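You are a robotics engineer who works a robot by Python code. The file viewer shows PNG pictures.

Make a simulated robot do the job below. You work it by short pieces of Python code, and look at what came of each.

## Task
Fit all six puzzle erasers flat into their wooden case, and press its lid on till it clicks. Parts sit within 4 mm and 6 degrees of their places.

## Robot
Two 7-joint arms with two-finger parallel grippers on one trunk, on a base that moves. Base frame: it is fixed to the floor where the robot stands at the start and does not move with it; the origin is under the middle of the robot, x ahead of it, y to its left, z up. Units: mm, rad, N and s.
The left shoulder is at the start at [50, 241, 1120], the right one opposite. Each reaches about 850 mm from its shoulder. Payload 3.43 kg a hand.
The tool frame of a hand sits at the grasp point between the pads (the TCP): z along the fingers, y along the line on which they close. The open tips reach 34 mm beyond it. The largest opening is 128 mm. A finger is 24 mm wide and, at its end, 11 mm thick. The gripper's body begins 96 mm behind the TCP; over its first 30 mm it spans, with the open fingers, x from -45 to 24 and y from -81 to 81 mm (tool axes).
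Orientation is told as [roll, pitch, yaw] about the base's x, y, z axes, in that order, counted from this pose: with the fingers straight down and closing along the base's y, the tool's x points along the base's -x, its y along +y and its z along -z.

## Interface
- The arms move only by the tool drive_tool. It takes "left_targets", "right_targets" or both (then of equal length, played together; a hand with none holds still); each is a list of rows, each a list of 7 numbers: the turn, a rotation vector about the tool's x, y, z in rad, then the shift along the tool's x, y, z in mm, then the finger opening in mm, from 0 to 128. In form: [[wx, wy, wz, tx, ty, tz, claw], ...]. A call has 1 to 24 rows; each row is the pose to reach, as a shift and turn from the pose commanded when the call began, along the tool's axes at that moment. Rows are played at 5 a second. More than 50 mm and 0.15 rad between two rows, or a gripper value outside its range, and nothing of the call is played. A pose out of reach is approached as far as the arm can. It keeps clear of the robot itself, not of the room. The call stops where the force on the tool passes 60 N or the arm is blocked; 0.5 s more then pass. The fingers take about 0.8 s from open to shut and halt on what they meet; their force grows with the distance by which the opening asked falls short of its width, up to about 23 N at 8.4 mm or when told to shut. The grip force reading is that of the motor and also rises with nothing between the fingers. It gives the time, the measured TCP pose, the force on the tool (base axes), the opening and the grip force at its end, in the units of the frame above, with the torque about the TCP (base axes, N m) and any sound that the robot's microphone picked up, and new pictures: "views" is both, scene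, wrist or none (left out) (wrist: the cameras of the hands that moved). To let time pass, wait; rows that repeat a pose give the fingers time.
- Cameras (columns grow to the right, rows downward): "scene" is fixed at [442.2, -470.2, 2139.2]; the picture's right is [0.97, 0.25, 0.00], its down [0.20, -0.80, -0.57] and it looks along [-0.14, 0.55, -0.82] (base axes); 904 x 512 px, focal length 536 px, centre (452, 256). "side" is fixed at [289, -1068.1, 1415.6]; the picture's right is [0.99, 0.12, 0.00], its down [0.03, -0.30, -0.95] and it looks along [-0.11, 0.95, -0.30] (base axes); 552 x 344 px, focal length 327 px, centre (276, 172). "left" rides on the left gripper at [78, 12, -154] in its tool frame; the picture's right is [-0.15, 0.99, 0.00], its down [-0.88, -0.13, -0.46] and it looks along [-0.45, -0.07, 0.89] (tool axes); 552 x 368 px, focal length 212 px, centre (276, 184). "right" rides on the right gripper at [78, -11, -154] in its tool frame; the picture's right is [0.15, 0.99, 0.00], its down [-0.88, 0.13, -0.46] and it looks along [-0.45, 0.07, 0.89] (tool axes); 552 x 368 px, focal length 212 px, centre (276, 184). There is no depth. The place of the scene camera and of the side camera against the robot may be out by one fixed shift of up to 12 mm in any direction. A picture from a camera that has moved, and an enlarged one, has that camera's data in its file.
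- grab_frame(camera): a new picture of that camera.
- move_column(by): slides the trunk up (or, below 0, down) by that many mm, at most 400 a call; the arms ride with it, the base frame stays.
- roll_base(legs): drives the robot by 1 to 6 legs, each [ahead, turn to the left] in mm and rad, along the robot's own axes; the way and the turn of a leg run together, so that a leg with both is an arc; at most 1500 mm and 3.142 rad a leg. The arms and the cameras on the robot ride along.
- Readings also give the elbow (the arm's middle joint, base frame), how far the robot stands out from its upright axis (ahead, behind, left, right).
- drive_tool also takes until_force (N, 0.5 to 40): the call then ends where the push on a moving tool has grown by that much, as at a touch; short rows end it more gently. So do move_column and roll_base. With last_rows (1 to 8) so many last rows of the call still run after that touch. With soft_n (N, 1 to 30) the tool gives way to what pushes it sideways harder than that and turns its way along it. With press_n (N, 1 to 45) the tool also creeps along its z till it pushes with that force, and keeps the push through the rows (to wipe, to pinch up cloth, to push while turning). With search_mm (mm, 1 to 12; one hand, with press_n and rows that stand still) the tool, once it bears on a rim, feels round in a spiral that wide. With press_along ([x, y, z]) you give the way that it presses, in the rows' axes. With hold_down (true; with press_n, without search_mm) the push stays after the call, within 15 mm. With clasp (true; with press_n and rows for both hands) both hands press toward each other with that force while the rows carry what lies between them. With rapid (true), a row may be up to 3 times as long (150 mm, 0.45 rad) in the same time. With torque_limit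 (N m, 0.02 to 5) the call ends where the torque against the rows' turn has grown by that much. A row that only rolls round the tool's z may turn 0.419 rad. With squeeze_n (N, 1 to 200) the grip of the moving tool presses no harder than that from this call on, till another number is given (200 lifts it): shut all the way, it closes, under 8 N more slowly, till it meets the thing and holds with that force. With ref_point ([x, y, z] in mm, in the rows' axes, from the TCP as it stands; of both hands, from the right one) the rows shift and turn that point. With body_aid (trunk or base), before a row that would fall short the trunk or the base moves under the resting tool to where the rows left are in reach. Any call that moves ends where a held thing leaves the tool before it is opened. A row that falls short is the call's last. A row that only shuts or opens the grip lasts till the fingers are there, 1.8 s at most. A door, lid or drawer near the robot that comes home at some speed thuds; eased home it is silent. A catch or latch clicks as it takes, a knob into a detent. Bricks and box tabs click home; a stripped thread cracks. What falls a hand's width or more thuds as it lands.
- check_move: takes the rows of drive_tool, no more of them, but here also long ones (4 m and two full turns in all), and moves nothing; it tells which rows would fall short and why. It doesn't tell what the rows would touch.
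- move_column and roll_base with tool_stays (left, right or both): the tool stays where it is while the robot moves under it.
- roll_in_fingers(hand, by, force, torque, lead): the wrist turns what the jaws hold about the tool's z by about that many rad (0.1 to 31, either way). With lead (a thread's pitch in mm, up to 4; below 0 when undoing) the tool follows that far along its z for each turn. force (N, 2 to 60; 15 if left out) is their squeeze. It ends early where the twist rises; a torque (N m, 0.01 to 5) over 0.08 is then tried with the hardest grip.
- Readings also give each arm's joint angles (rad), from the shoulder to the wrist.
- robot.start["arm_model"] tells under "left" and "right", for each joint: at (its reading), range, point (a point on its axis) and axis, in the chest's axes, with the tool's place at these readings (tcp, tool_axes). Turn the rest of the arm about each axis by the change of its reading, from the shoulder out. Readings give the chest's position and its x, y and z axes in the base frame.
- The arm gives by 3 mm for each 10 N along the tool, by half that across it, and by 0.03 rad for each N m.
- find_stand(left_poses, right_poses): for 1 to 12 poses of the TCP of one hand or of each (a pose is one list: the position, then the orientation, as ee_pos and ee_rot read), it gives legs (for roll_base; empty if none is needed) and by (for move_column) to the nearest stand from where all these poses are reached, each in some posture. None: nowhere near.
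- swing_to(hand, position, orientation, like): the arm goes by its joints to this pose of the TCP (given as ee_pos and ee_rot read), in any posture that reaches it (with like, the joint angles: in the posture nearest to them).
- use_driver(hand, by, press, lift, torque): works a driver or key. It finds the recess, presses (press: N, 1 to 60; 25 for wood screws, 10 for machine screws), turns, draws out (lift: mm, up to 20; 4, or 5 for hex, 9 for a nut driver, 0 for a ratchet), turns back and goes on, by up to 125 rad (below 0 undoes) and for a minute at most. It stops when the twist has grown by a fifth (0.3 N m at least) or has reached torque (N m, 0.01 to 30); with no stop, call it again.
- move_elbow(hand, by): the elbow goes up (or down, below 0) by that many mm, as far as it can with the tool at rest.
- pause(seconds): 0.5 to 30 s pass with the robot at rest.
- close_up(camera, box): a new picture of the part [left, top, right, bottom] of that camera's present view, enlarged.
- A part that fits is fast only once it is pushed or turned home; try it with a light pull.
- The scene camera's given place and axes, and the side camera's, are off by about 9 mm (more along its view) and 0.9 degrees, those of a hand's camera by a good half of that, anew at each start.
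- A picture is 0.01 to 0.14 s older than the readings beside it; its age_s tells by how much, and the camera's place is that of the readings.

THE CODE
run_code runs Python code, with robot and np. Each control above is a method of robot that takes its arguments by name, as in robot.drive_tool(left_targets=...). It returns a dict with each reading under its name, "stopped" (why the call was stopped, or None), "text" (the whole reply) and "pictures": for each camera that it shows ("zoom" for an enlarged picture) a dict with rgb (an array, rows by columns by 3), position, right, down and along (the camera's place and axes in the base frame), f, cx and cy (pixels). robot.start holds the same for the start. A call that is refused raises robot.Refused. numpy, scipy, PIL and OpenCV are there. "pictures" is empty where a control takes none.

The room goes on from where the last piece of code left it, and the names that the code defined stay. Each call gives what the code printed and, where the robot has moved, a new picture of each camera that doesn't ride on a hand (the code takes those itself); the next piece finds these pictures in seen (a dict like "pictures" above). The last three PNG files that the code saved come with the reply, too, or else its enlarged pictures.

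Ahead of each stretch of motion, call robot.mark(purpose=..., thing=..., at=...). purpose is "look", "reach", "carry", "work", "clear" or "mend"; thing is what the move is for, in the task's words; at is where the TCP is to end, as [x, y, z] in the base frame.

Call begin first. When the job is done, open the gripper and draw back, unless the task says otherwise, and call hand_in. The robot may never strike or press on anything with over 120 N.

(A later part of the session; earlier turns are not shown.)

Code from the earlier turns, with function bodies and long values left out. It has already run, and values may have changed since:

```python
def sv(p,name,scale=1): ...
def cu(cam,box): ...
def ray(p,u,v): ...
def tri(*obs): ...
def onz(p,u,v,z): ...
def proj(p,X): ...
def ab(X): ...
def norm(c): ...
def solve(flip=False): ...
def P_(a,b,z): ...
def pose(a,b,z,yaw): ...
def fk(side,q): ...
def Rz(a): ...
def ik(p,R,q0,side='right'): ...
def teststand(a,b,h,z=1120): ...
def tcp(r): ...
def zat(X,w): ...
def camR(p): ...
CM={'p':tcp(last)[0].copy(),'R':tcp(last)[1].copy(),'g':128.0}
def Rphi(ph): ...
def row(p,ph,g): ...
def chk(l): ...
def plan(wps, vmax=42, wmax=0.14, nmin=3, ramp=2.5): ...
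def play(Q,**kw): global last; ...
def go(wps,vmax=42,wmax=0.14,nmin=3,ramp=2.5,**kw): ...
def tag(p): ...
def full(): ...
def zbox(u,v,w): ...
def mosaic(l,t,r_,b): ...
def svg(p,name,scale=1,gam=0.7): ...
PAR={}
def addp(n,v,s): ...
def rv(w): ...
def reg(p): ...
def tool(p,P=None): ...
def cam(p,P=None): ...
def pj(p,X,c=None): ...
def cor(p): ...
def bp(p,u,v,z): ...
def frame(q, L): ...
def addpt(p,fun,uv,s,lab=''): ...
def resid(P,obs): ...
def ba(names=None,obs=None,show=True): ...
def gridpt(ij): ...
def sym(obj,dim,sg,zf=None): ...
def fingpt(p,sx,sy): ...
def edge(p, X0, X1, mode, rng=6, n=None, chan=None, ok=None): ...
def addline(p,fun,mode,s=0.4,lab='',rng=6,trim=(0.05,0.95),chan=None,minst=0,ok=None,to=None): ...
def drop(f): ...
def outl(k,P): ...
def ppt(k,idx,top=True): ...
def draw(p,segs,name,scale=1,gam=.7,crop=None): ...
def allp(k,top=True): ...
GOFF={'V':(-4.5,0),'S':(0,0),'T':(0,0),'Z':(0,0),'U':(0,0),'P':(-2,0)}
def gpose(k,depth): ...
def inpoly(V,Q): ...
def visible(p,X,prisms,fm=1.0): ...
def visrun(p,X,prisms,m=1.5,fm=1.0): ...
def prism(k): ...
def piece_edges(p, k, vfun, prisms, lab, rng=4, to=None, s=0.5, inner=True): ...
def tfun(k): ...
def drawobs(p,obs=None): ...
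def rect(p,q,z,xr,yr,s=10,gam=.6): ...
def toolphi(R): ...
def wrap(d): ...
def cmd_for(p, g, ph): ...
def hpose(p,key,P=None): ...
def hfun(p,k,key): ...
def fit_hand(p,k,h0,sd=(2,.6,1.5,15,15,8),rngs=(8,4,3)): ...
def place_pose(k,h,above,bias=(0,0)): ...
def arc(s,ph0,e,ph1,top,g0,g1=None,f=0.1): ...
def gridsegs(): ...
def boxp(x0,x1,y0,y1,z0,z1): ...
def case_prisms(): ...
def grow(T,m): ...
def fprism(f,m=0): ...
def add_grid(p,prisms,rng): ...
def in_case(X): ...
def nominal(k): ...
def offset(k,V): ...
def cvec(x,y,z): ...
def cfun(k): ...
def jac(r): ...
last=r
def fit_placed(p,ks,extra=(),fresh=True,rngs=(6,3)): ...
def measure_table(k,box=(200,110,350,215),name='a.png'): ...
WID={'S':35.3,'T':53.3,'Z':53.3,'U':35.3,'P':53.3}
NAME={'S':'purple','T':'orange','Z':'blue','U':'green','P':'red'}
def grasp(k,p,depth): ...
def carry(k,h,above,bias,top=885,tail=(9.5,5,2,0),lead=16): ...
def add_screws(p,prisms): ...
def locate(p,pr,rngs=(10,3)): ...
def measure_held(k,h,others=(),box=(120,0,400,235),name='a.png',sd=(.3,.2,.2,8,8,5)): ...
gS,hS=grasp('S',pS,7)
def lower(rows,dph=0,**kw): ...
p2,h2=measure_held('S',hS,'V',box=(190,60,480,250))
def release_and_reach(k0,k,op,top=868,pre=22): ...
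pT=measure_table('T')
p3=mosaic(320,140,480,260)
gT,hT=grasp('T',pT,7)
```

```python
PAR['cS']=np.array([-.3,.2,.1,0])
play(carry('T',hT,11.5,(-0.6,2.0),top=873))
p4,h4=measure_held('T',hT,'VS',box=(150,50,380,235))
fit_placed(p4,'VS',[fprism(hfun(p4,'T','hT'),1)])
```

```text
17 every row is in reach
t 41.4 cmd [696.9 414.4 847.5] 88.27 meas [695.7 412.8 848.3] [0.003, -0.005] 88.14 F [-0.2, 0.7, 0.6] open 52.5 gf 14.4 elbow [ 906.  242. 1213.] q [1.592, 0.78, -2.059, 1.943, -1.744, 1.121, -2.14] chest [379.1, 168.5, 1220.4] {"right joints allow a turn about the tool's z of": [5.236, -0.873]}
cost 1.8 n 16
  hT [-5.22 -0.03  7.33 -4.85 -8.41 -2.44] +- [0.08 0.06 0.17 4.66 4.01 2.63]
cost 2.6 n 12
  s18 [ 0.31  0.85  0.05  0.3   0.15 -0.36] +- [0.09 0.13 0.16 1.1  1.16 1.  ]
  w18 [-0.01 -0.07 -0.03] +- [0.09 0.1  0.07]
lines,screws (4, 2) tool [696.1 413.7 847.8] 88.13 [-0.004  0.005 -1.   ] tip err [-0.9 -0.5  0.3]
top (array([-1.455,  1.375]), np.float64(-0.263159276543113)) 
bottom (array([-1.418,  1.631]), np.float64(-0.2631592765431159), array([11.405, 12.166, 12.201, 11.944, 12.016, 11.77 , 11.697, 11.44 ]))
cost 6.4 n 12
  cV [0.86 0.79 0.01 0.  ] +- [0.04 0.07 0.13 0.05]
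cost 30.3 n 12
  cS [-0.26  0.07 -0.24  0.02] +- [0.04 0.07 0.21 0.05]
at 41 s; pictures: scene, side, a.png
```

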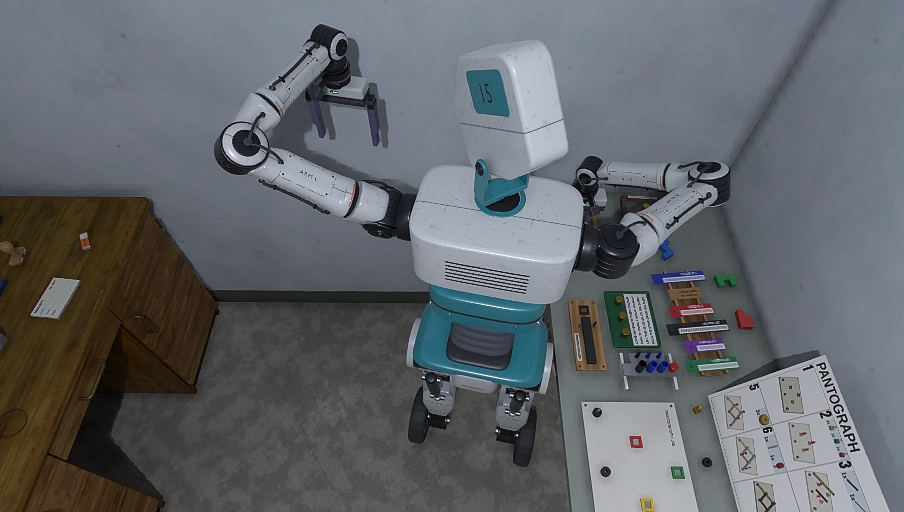

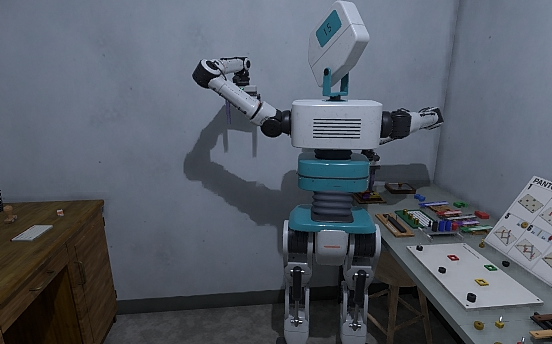

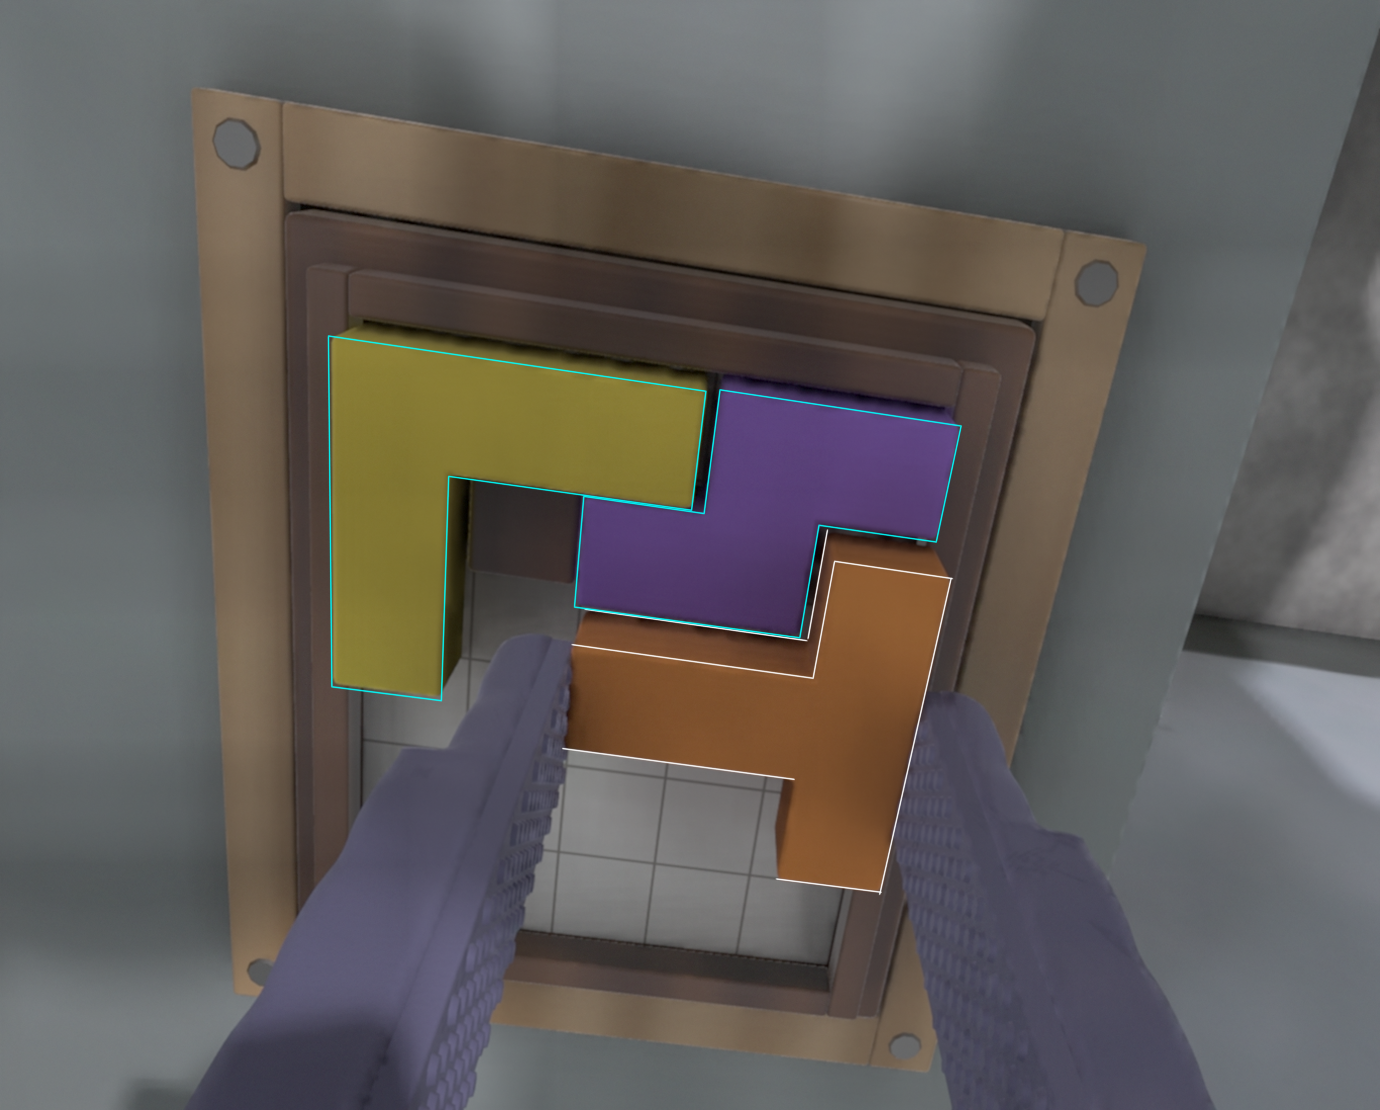

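```python
r=lower([(1.4,-.6,.5),(1.5,-1.0,1.5),(1.5,-1.3,3.1),(1.45,-1.6,5.3),(1.35,-1.8,7.7),(1.25,-1.95,9.8),(1.25,-1.95,11.4)],0.2,until_force=4)
p5,h5=measure_held('T',hT,'VS',box=(140,50,390,235))
```

```text
t 43.1 cmd [698.1 412.4 836.1] 88.47 meas [696.5 412.5 835.9] [0.003, 0.0] 88.43 F [-1.0, 0.2, -1.2] open 52.5 gf 13.9 elbow [ 906.  246. 1211.] q [1.566, 0.773, -2.066, 1.925, -1.759, 1.103, -2.149] chest [379.2, 168.4, 1220.4] {"right joints allow a turn about the tool's z of": [5.236, -0.873]}
cost 1.0 n 10
  hT [-5.19 -0.01  7.31 -1.98 -4.81 -1.58] +- [0.1  0.08 0.18 6.32 5.83 3.32]
cost 4.0 n 14
  s19 [ 0.47  0.32  0.93  0.35  0.02 -0.33] +- [0.08 0.11 0.14 1.07 1.13 0.93]
  w19 [-0.06 -0.11 -0.07] +- [0.08 0.09 0.07]
lines,screws (5, 2) tool [697.3 412.4 836.5] 88.44 [-0.004  0.001 -1.   ] tip err [-0.9  0.   0.4]
top (array([-0.258, -0.001]), np.float64(0.09530076081733861)) 
bottom (array([-0.287,  0.118]), np.float64(0.09530076081734021), array([0.376, 0.729, 0.701, 0.582, 0.524, 0.409, 0.467, 0.348]))
at 43 s; pictures: scene, side, a.png
```

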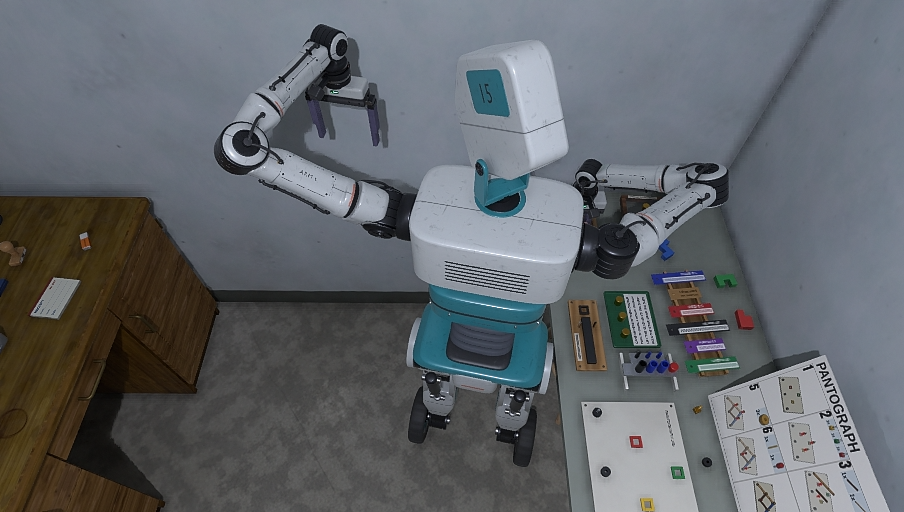

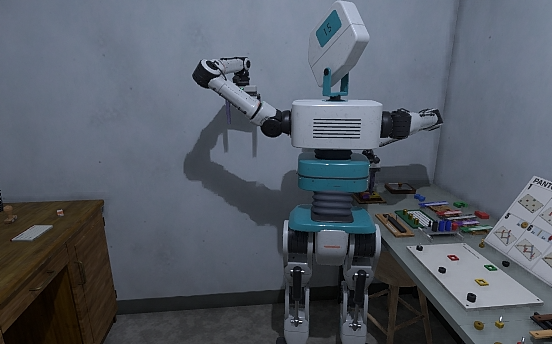

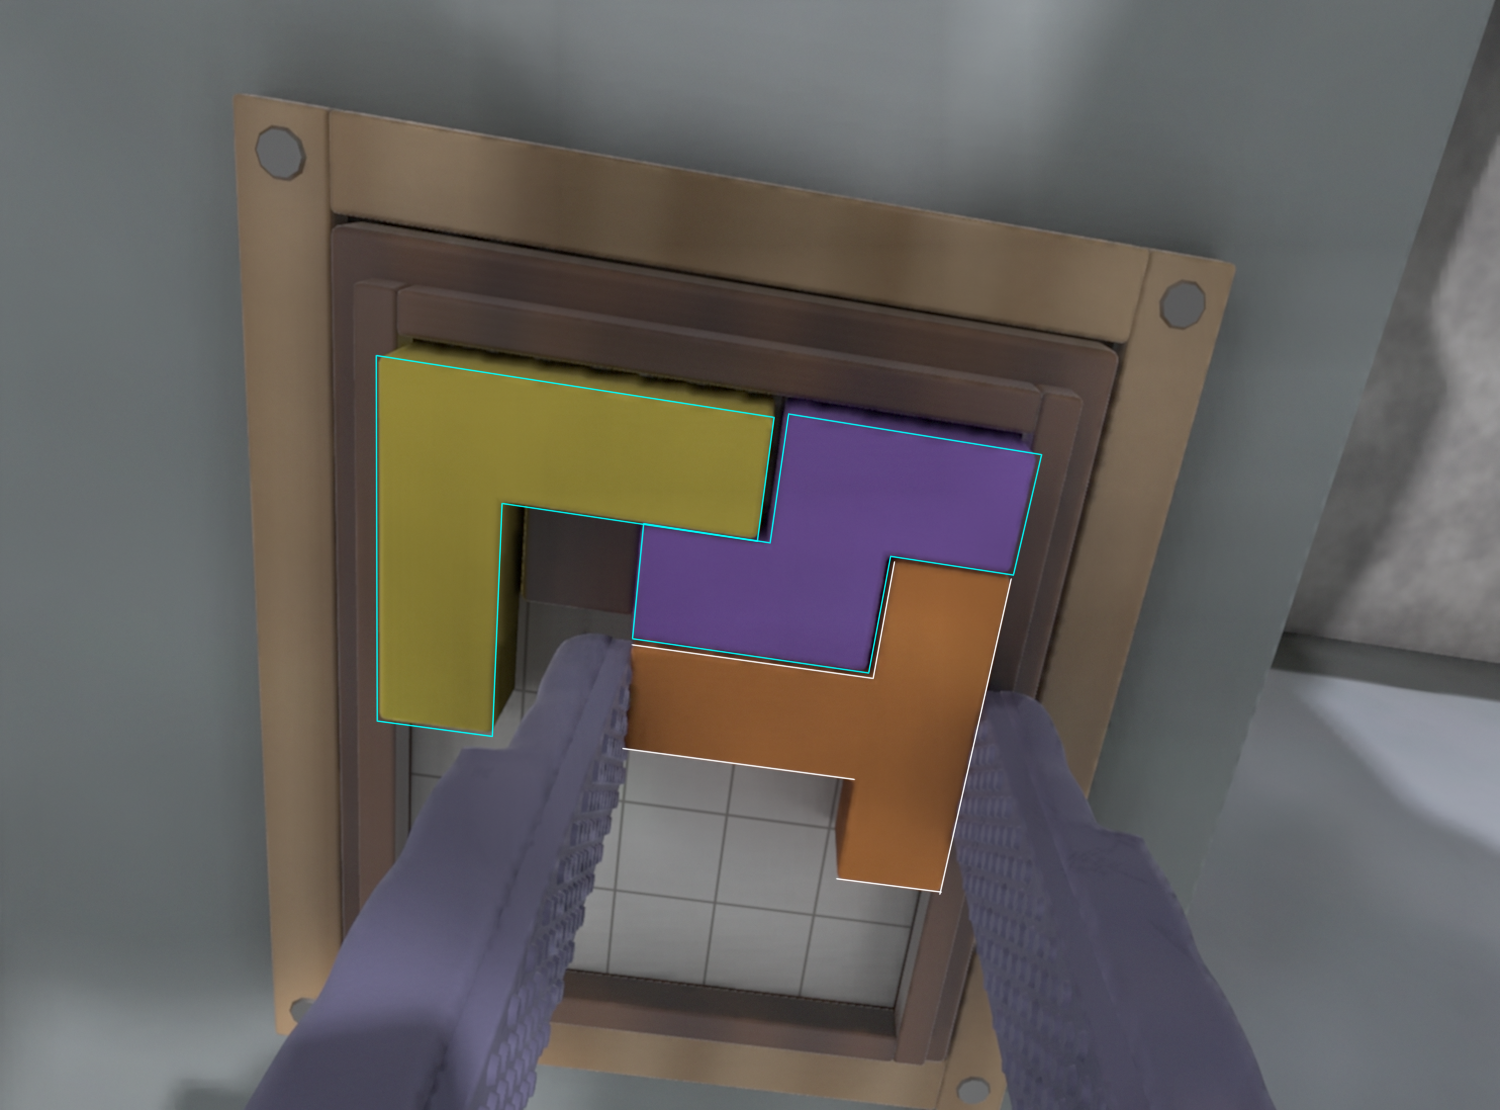

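```python
addp('cT',[-.25,0,0.1,0],[.7,.7,1,.05])
GOFF['Z']=(23.0,18);WID['Z']=17.3
release_and_reach('T','Z',61,top=868)
pZ=measure_table('Z',box=(180,85,350,215))
p6=mosaic(300,0,552,180);svg(p6,'b.png')
```

```text
t 43.9 cmd [698.1 412.4 836.1] 88.47 meas [696.5 412.4 835.9] [0.003, 0.0] 88.43 F [0.1, -0.3, 0.6] open 60.5 gf 0.1 elbow [ 906.  246. 1211.] q [1.566, 0.773, -2.066, 1.927, -1.759, 1.103, -2.149] chest [379.1, 168.5, 1220.5] {'left_mean force': [-0.06, -0.02, -0.28], 'right_mean force': [0.15, -0.08, -0.15], "right joints allow a turn about the tool's z of": [5.236, -0.873]}
11 every row is in reach
[[0.0, 0.0, 7.7], [11.1, -0.9, 25.8], [48.8, -4.1, 30.2]]
t 46.5 cmd [987.7 387.9 845.9] 32.84 meas [985.7 389.  846.8] [0.001, 0.002] 32.74 F [-0.2, 0.4, -0.1] open 35.3 gf 0.1 elbow [ 958.  120. 1213.] q [1.606, 1.215, -2.07, 1.443, -1.492, 1.112, -2.168] chest [379.1, 168.5, 1219.9] {"right joints allow a turn about the tool's z of": [5.236, -0.698]}
cost 21.3 n 102
  s21 [-0.03 -0.06  0.46 -0.26  0.    0.51] +- [0.1  0.08 0.2  1.16 1.18 1.05]
  Z [978.09 360.33  32.81] +- [0.03 0.03 0.06]
9 edges; tool [985.8 388.5 847. ] 32.7768331195363
at 47 s; pictures: scene, side, a.png, b.png
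```

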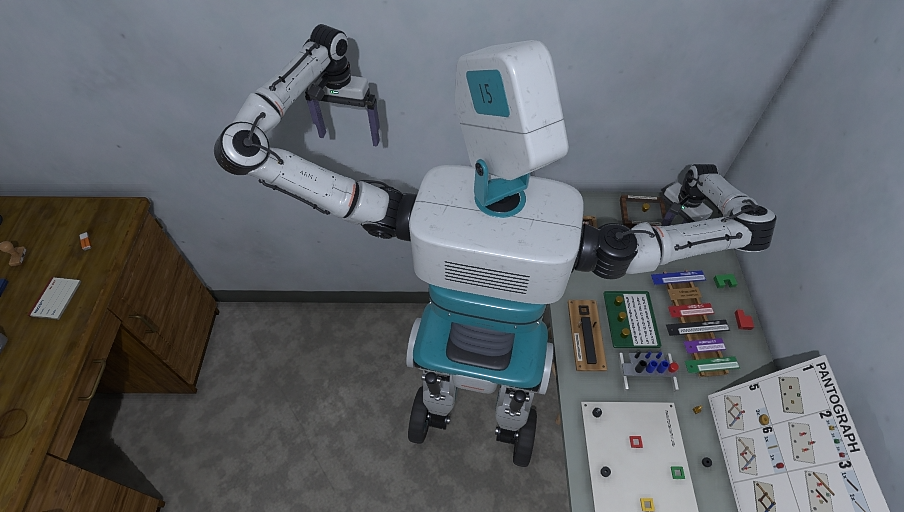

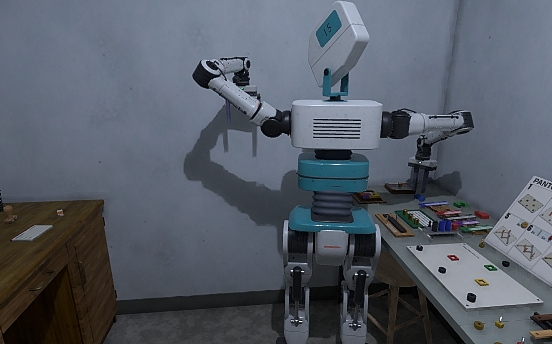

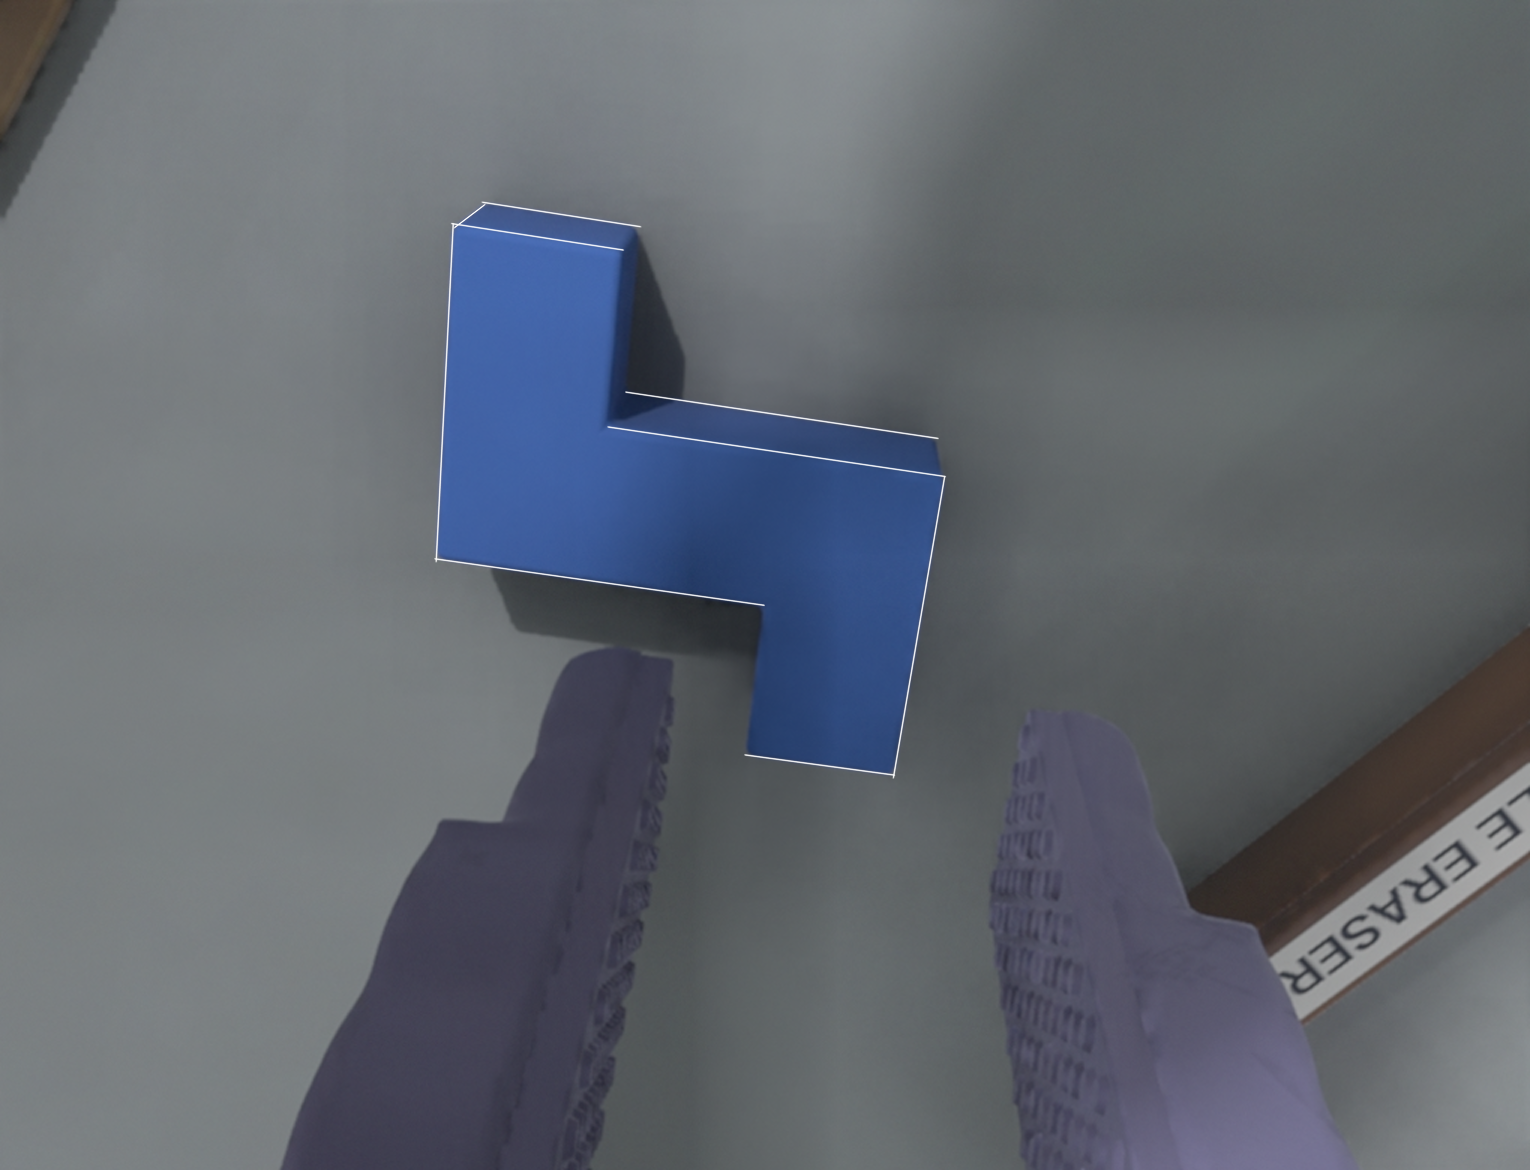

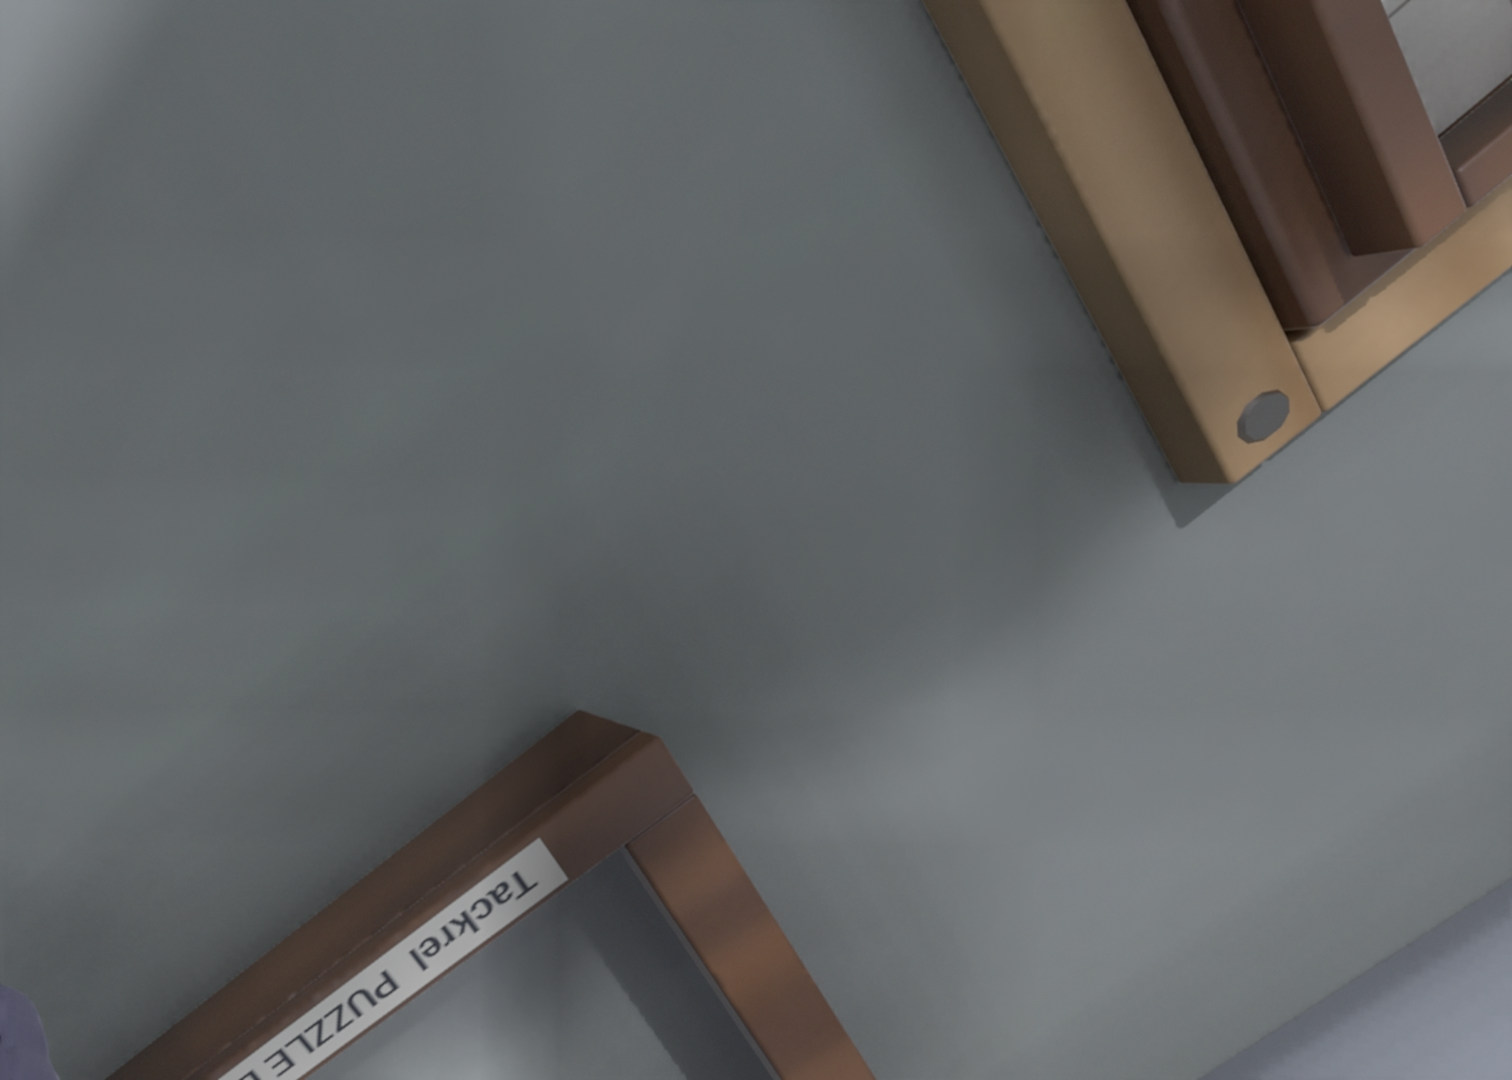

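```python
ETYP=P_(-0.9,0,0.2)
def grasp(k,p,depth,sq=16,box=(200,110,350,215)):
    g0,ph0=gpose(k,depth);g,ph=cmd_for(p,g0,ph0);g=0.4*g+0.6*(g0-ETYP);ph=0.5*(ph+p['cmd'][1]+wrap(ph0-p['cmd'][1]))
    Q=plan([(g,ph,WID[k]+10)],vmax=14,ramp=1.5)
    play(np.vstack([Q,np.r_[g,ph,0]]),squeeze_n=sq)
    m=mosaic(*box)
    h,ob=fit_hand(m,k,[-GOFF[k][0],-GOFF[k][1],depth,0,0,0],(1.5,.6,.7,4,4,10),rngs=(12,5,3));draw(m,drawobs(m,ob),'b.png',1.2)
    return m,h
gZ,hZ=grasp('Z',pZ,7.2,20,(180,85,350,215))
assert abs(hZ[2]-7.2)<1.3 and abs(hZ[0]+23)<1.6 and 14<last['right_opening']<18
play(carry('Z',hZ,21.5,(0.6,2.0),top=880))
p7,h7=measure_held('Z',hZ,'VST',box=(130,15,400,235))
fit_placed(p7,'VST',[fprism(hfun(p7,'Z','hZ'),1)])
```

```text
t 48.6 cmd [989.  387.7 823.2] 32.84 meas [987.  388.7 822.6] [-0.001, 0.0] 32.74 F [0.7, 0.4, 0.0] open 16.3 gf 17.4 elbow [ 958.  131. 1205.] q [1.545, 1.187, -2.072, 1.4, -1.484, 1.052, -2.183] chest [379.1, 168.4, 1219.9] {"right joints allow a turn about the tool's z of": [5.236, -0.698]}
cost 3.8 n 20
  hZ [-22.65 -17.92   7.71  -0.58  -1.85  -6.36] +- [0.06 0.04 0.15 3.5  2.96 1.95]
15 every row is in reach
t 51.9 cmd [699.1 449.7 857.1] 88.62 meas [698.1 449.  857.9] [0.005, 0.001] 88.66 F [0.5, 1.3, -0.3] open 16.3 gf 16.9 elbow [ 895.  261. 1222.] q [1.614, 0.716, -2.033, 1.815, -1.644, 1.14, -2.243] chest [377.6, 168.2, 1217.4] {"right joints allow a turn about the tool's z of": [5.236, -0.698]}
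cost 4.7 n 20
  hZ [-22.66 -17.92   7.87  -1.48   0.48  -7.27] +- [0.05 0.04 0.12 5.22 3.85 2.05]
cost 2.9 n 6
  s23 [-0.01  0.39  0.55  0.81  0.08  0.09] +- [0.29 0.29 0.14 1.   1.14 1.13]
  w23 [-0.02 -0.07 -0.03] +- [0.28 0.28 0.07]
lines,screws (0, 3) tool [698.1 449.2 858.3] 88.59 [-0.004 -0.    -1.   ] tip err [-1.1 -0.5  1.2]
top (array([-0.48 ,  1.401]), np.float64(-0.08206885805443608)) 
bottom (array([-0.522,  1.404]), np.float64(-0.08206885805443775), array([22.875, 22.834, 22.831, 22.745, 22.74 , 22.781, 22.784, 22.869]))
cost 1.4 n 12
  cV [ 0.9   0.93  0.12 -0.  ] +- [0.04 0.04 0.09 0.05]
cost 6.2 n 12
  cS [0.13 0.37 0.12 0.01] +- [0.03 0.03 0.1  0.05]
cost 1.7 n 10
  cT [-0.09 -0.48  0.16 -0.  ] +- [0.05 0.04 0.11 0.05]
at 52 s; pictures: scene, side, b.png, a.png
```

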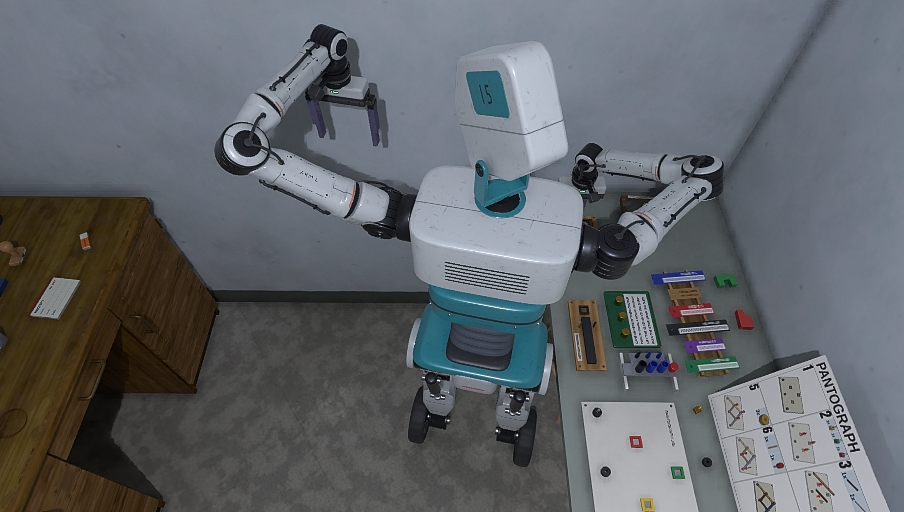

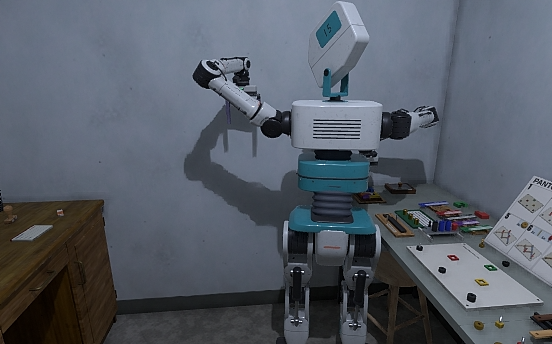

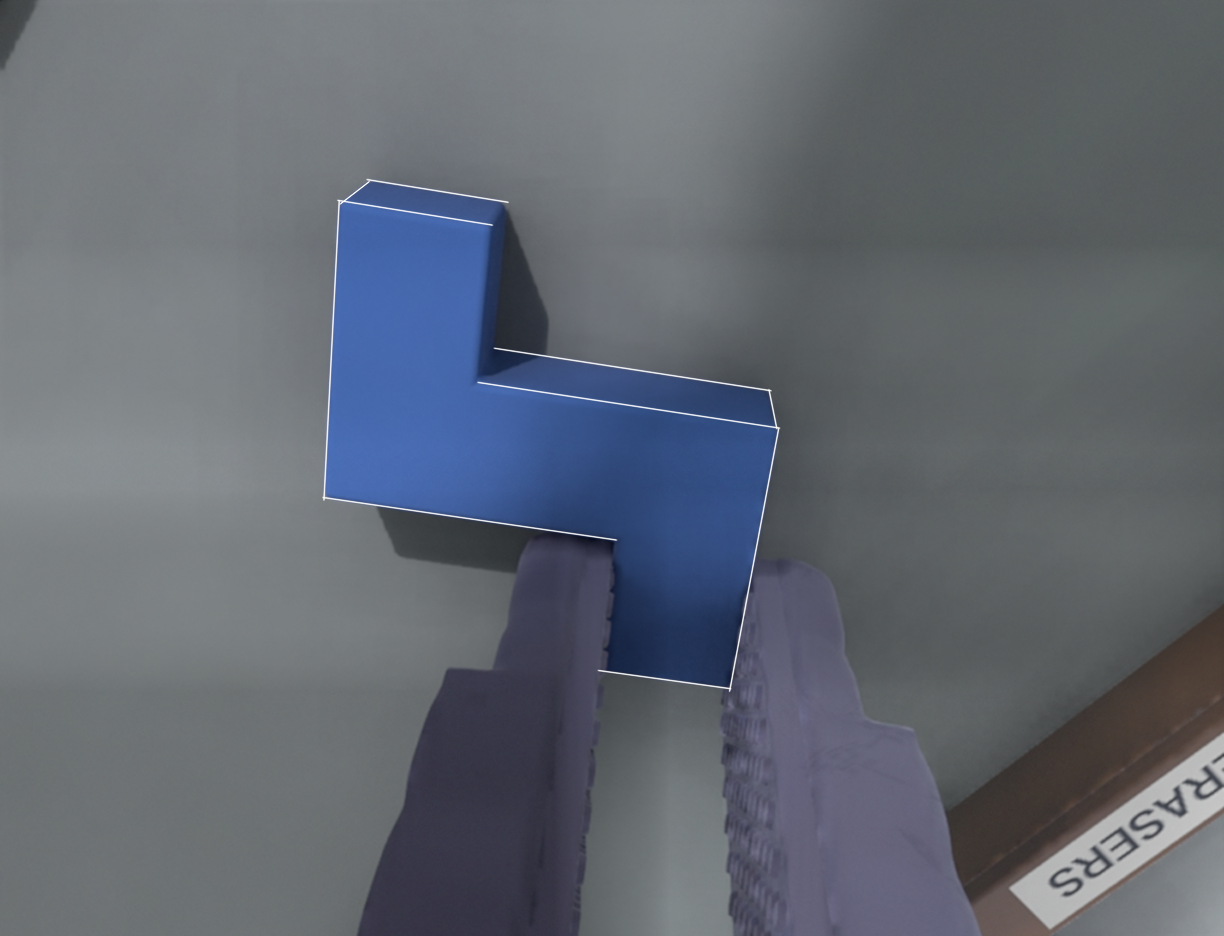

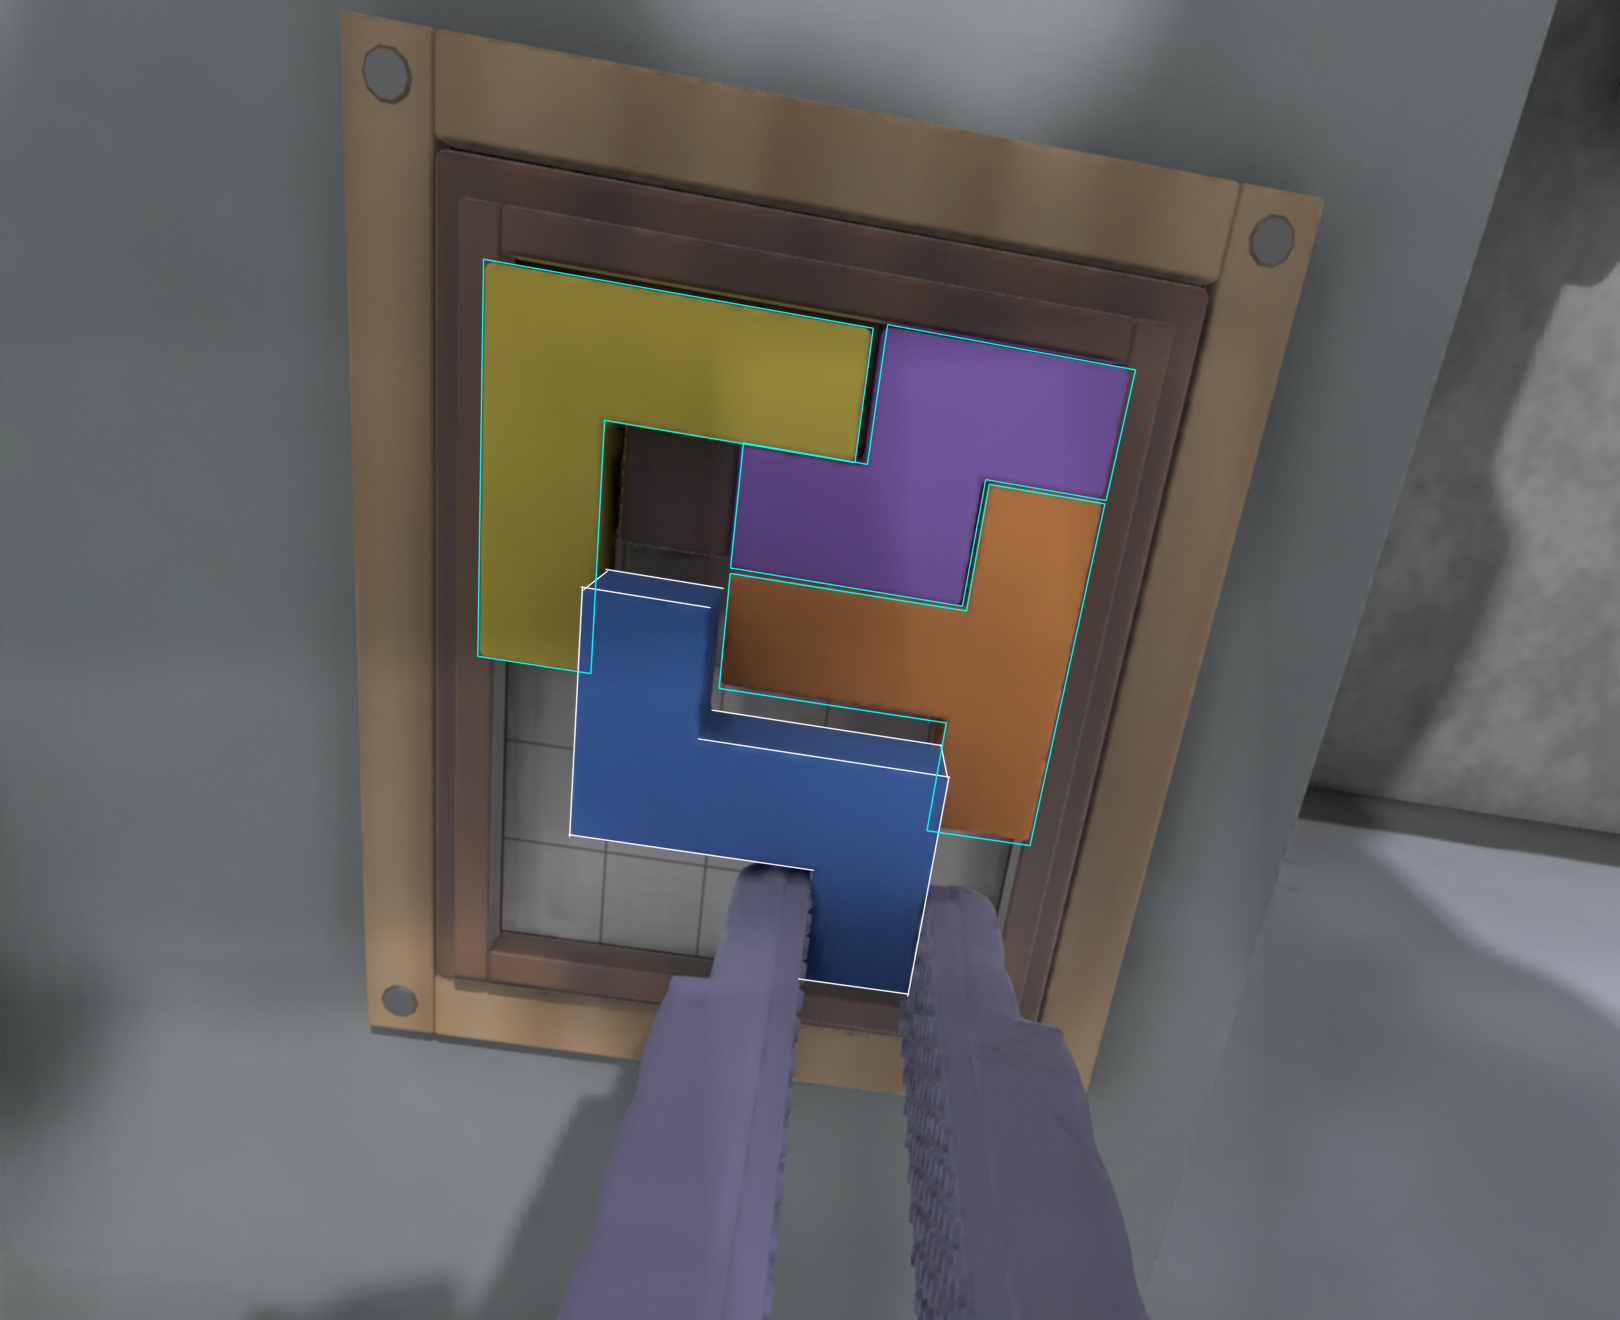

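```python
r=lower([(.75,-.3,1.2),(.75,-.5,3.4),(.75,-.7,6.4),(.7,-1.0,10.2),(.6,-1.3,14.2),(.55,-1.7,18),(.5,-2.1,20.9),(.5,-2.2,22.5)],0.05,until_force=4)
p8,h8=measure_held('Z',hZ,'VST',box=(120,0,410,235))
```

```text
t 53.9 cmd [699.6 447.5 834.6] 88.67 meas [697.7 448.4 834.5] [0.006, 0.0] 88.54 F [0.4, -1.5, -0.5] open 16.3 gf 17.2 elbow [ 890.  265. 1208.] q [1.567, 0.7, -2.046, 1.784, -1.681, 1.101, -2.238] chest [377.7, 168.1, 1217.4] {"right joints allow a turn about the tool's z of": [5.236, -0.698]}
cost 3.6 n 14
  hZ [-22.67 -17.9    7.88   0.63   0.47  -3.57] +- [0.06 0.04 0.14 6.39 4.21 2.36]
cost 7.1 n 12
  s24 [ 0.71 -0.54  0.45  1.29  0.03 -0.11] +- [0.06 0.09 0.12 0.93 1.13 1.09]
  w24 [-0.05 -0.22 -0.07] +- [0.07 0.07 0.07]
lines,screws (3, 3) tool [698.5 447.5 835.3] 88.52 [-0.005  0.    -1.   ] tip err [-1.2  0.   0.7]
top (array([-0.125, -0.27 ]), np.float64(0.06045388005336106)) 
bottom (array([-0.221, -0.254]), np.float64(0.060453880053360796), array([-0.031, -0.124, -0.14 , -0.332, -0.364, -0.271, -0.255, -0.063]))
at 54 s; pictures: scene, side, a.png
```

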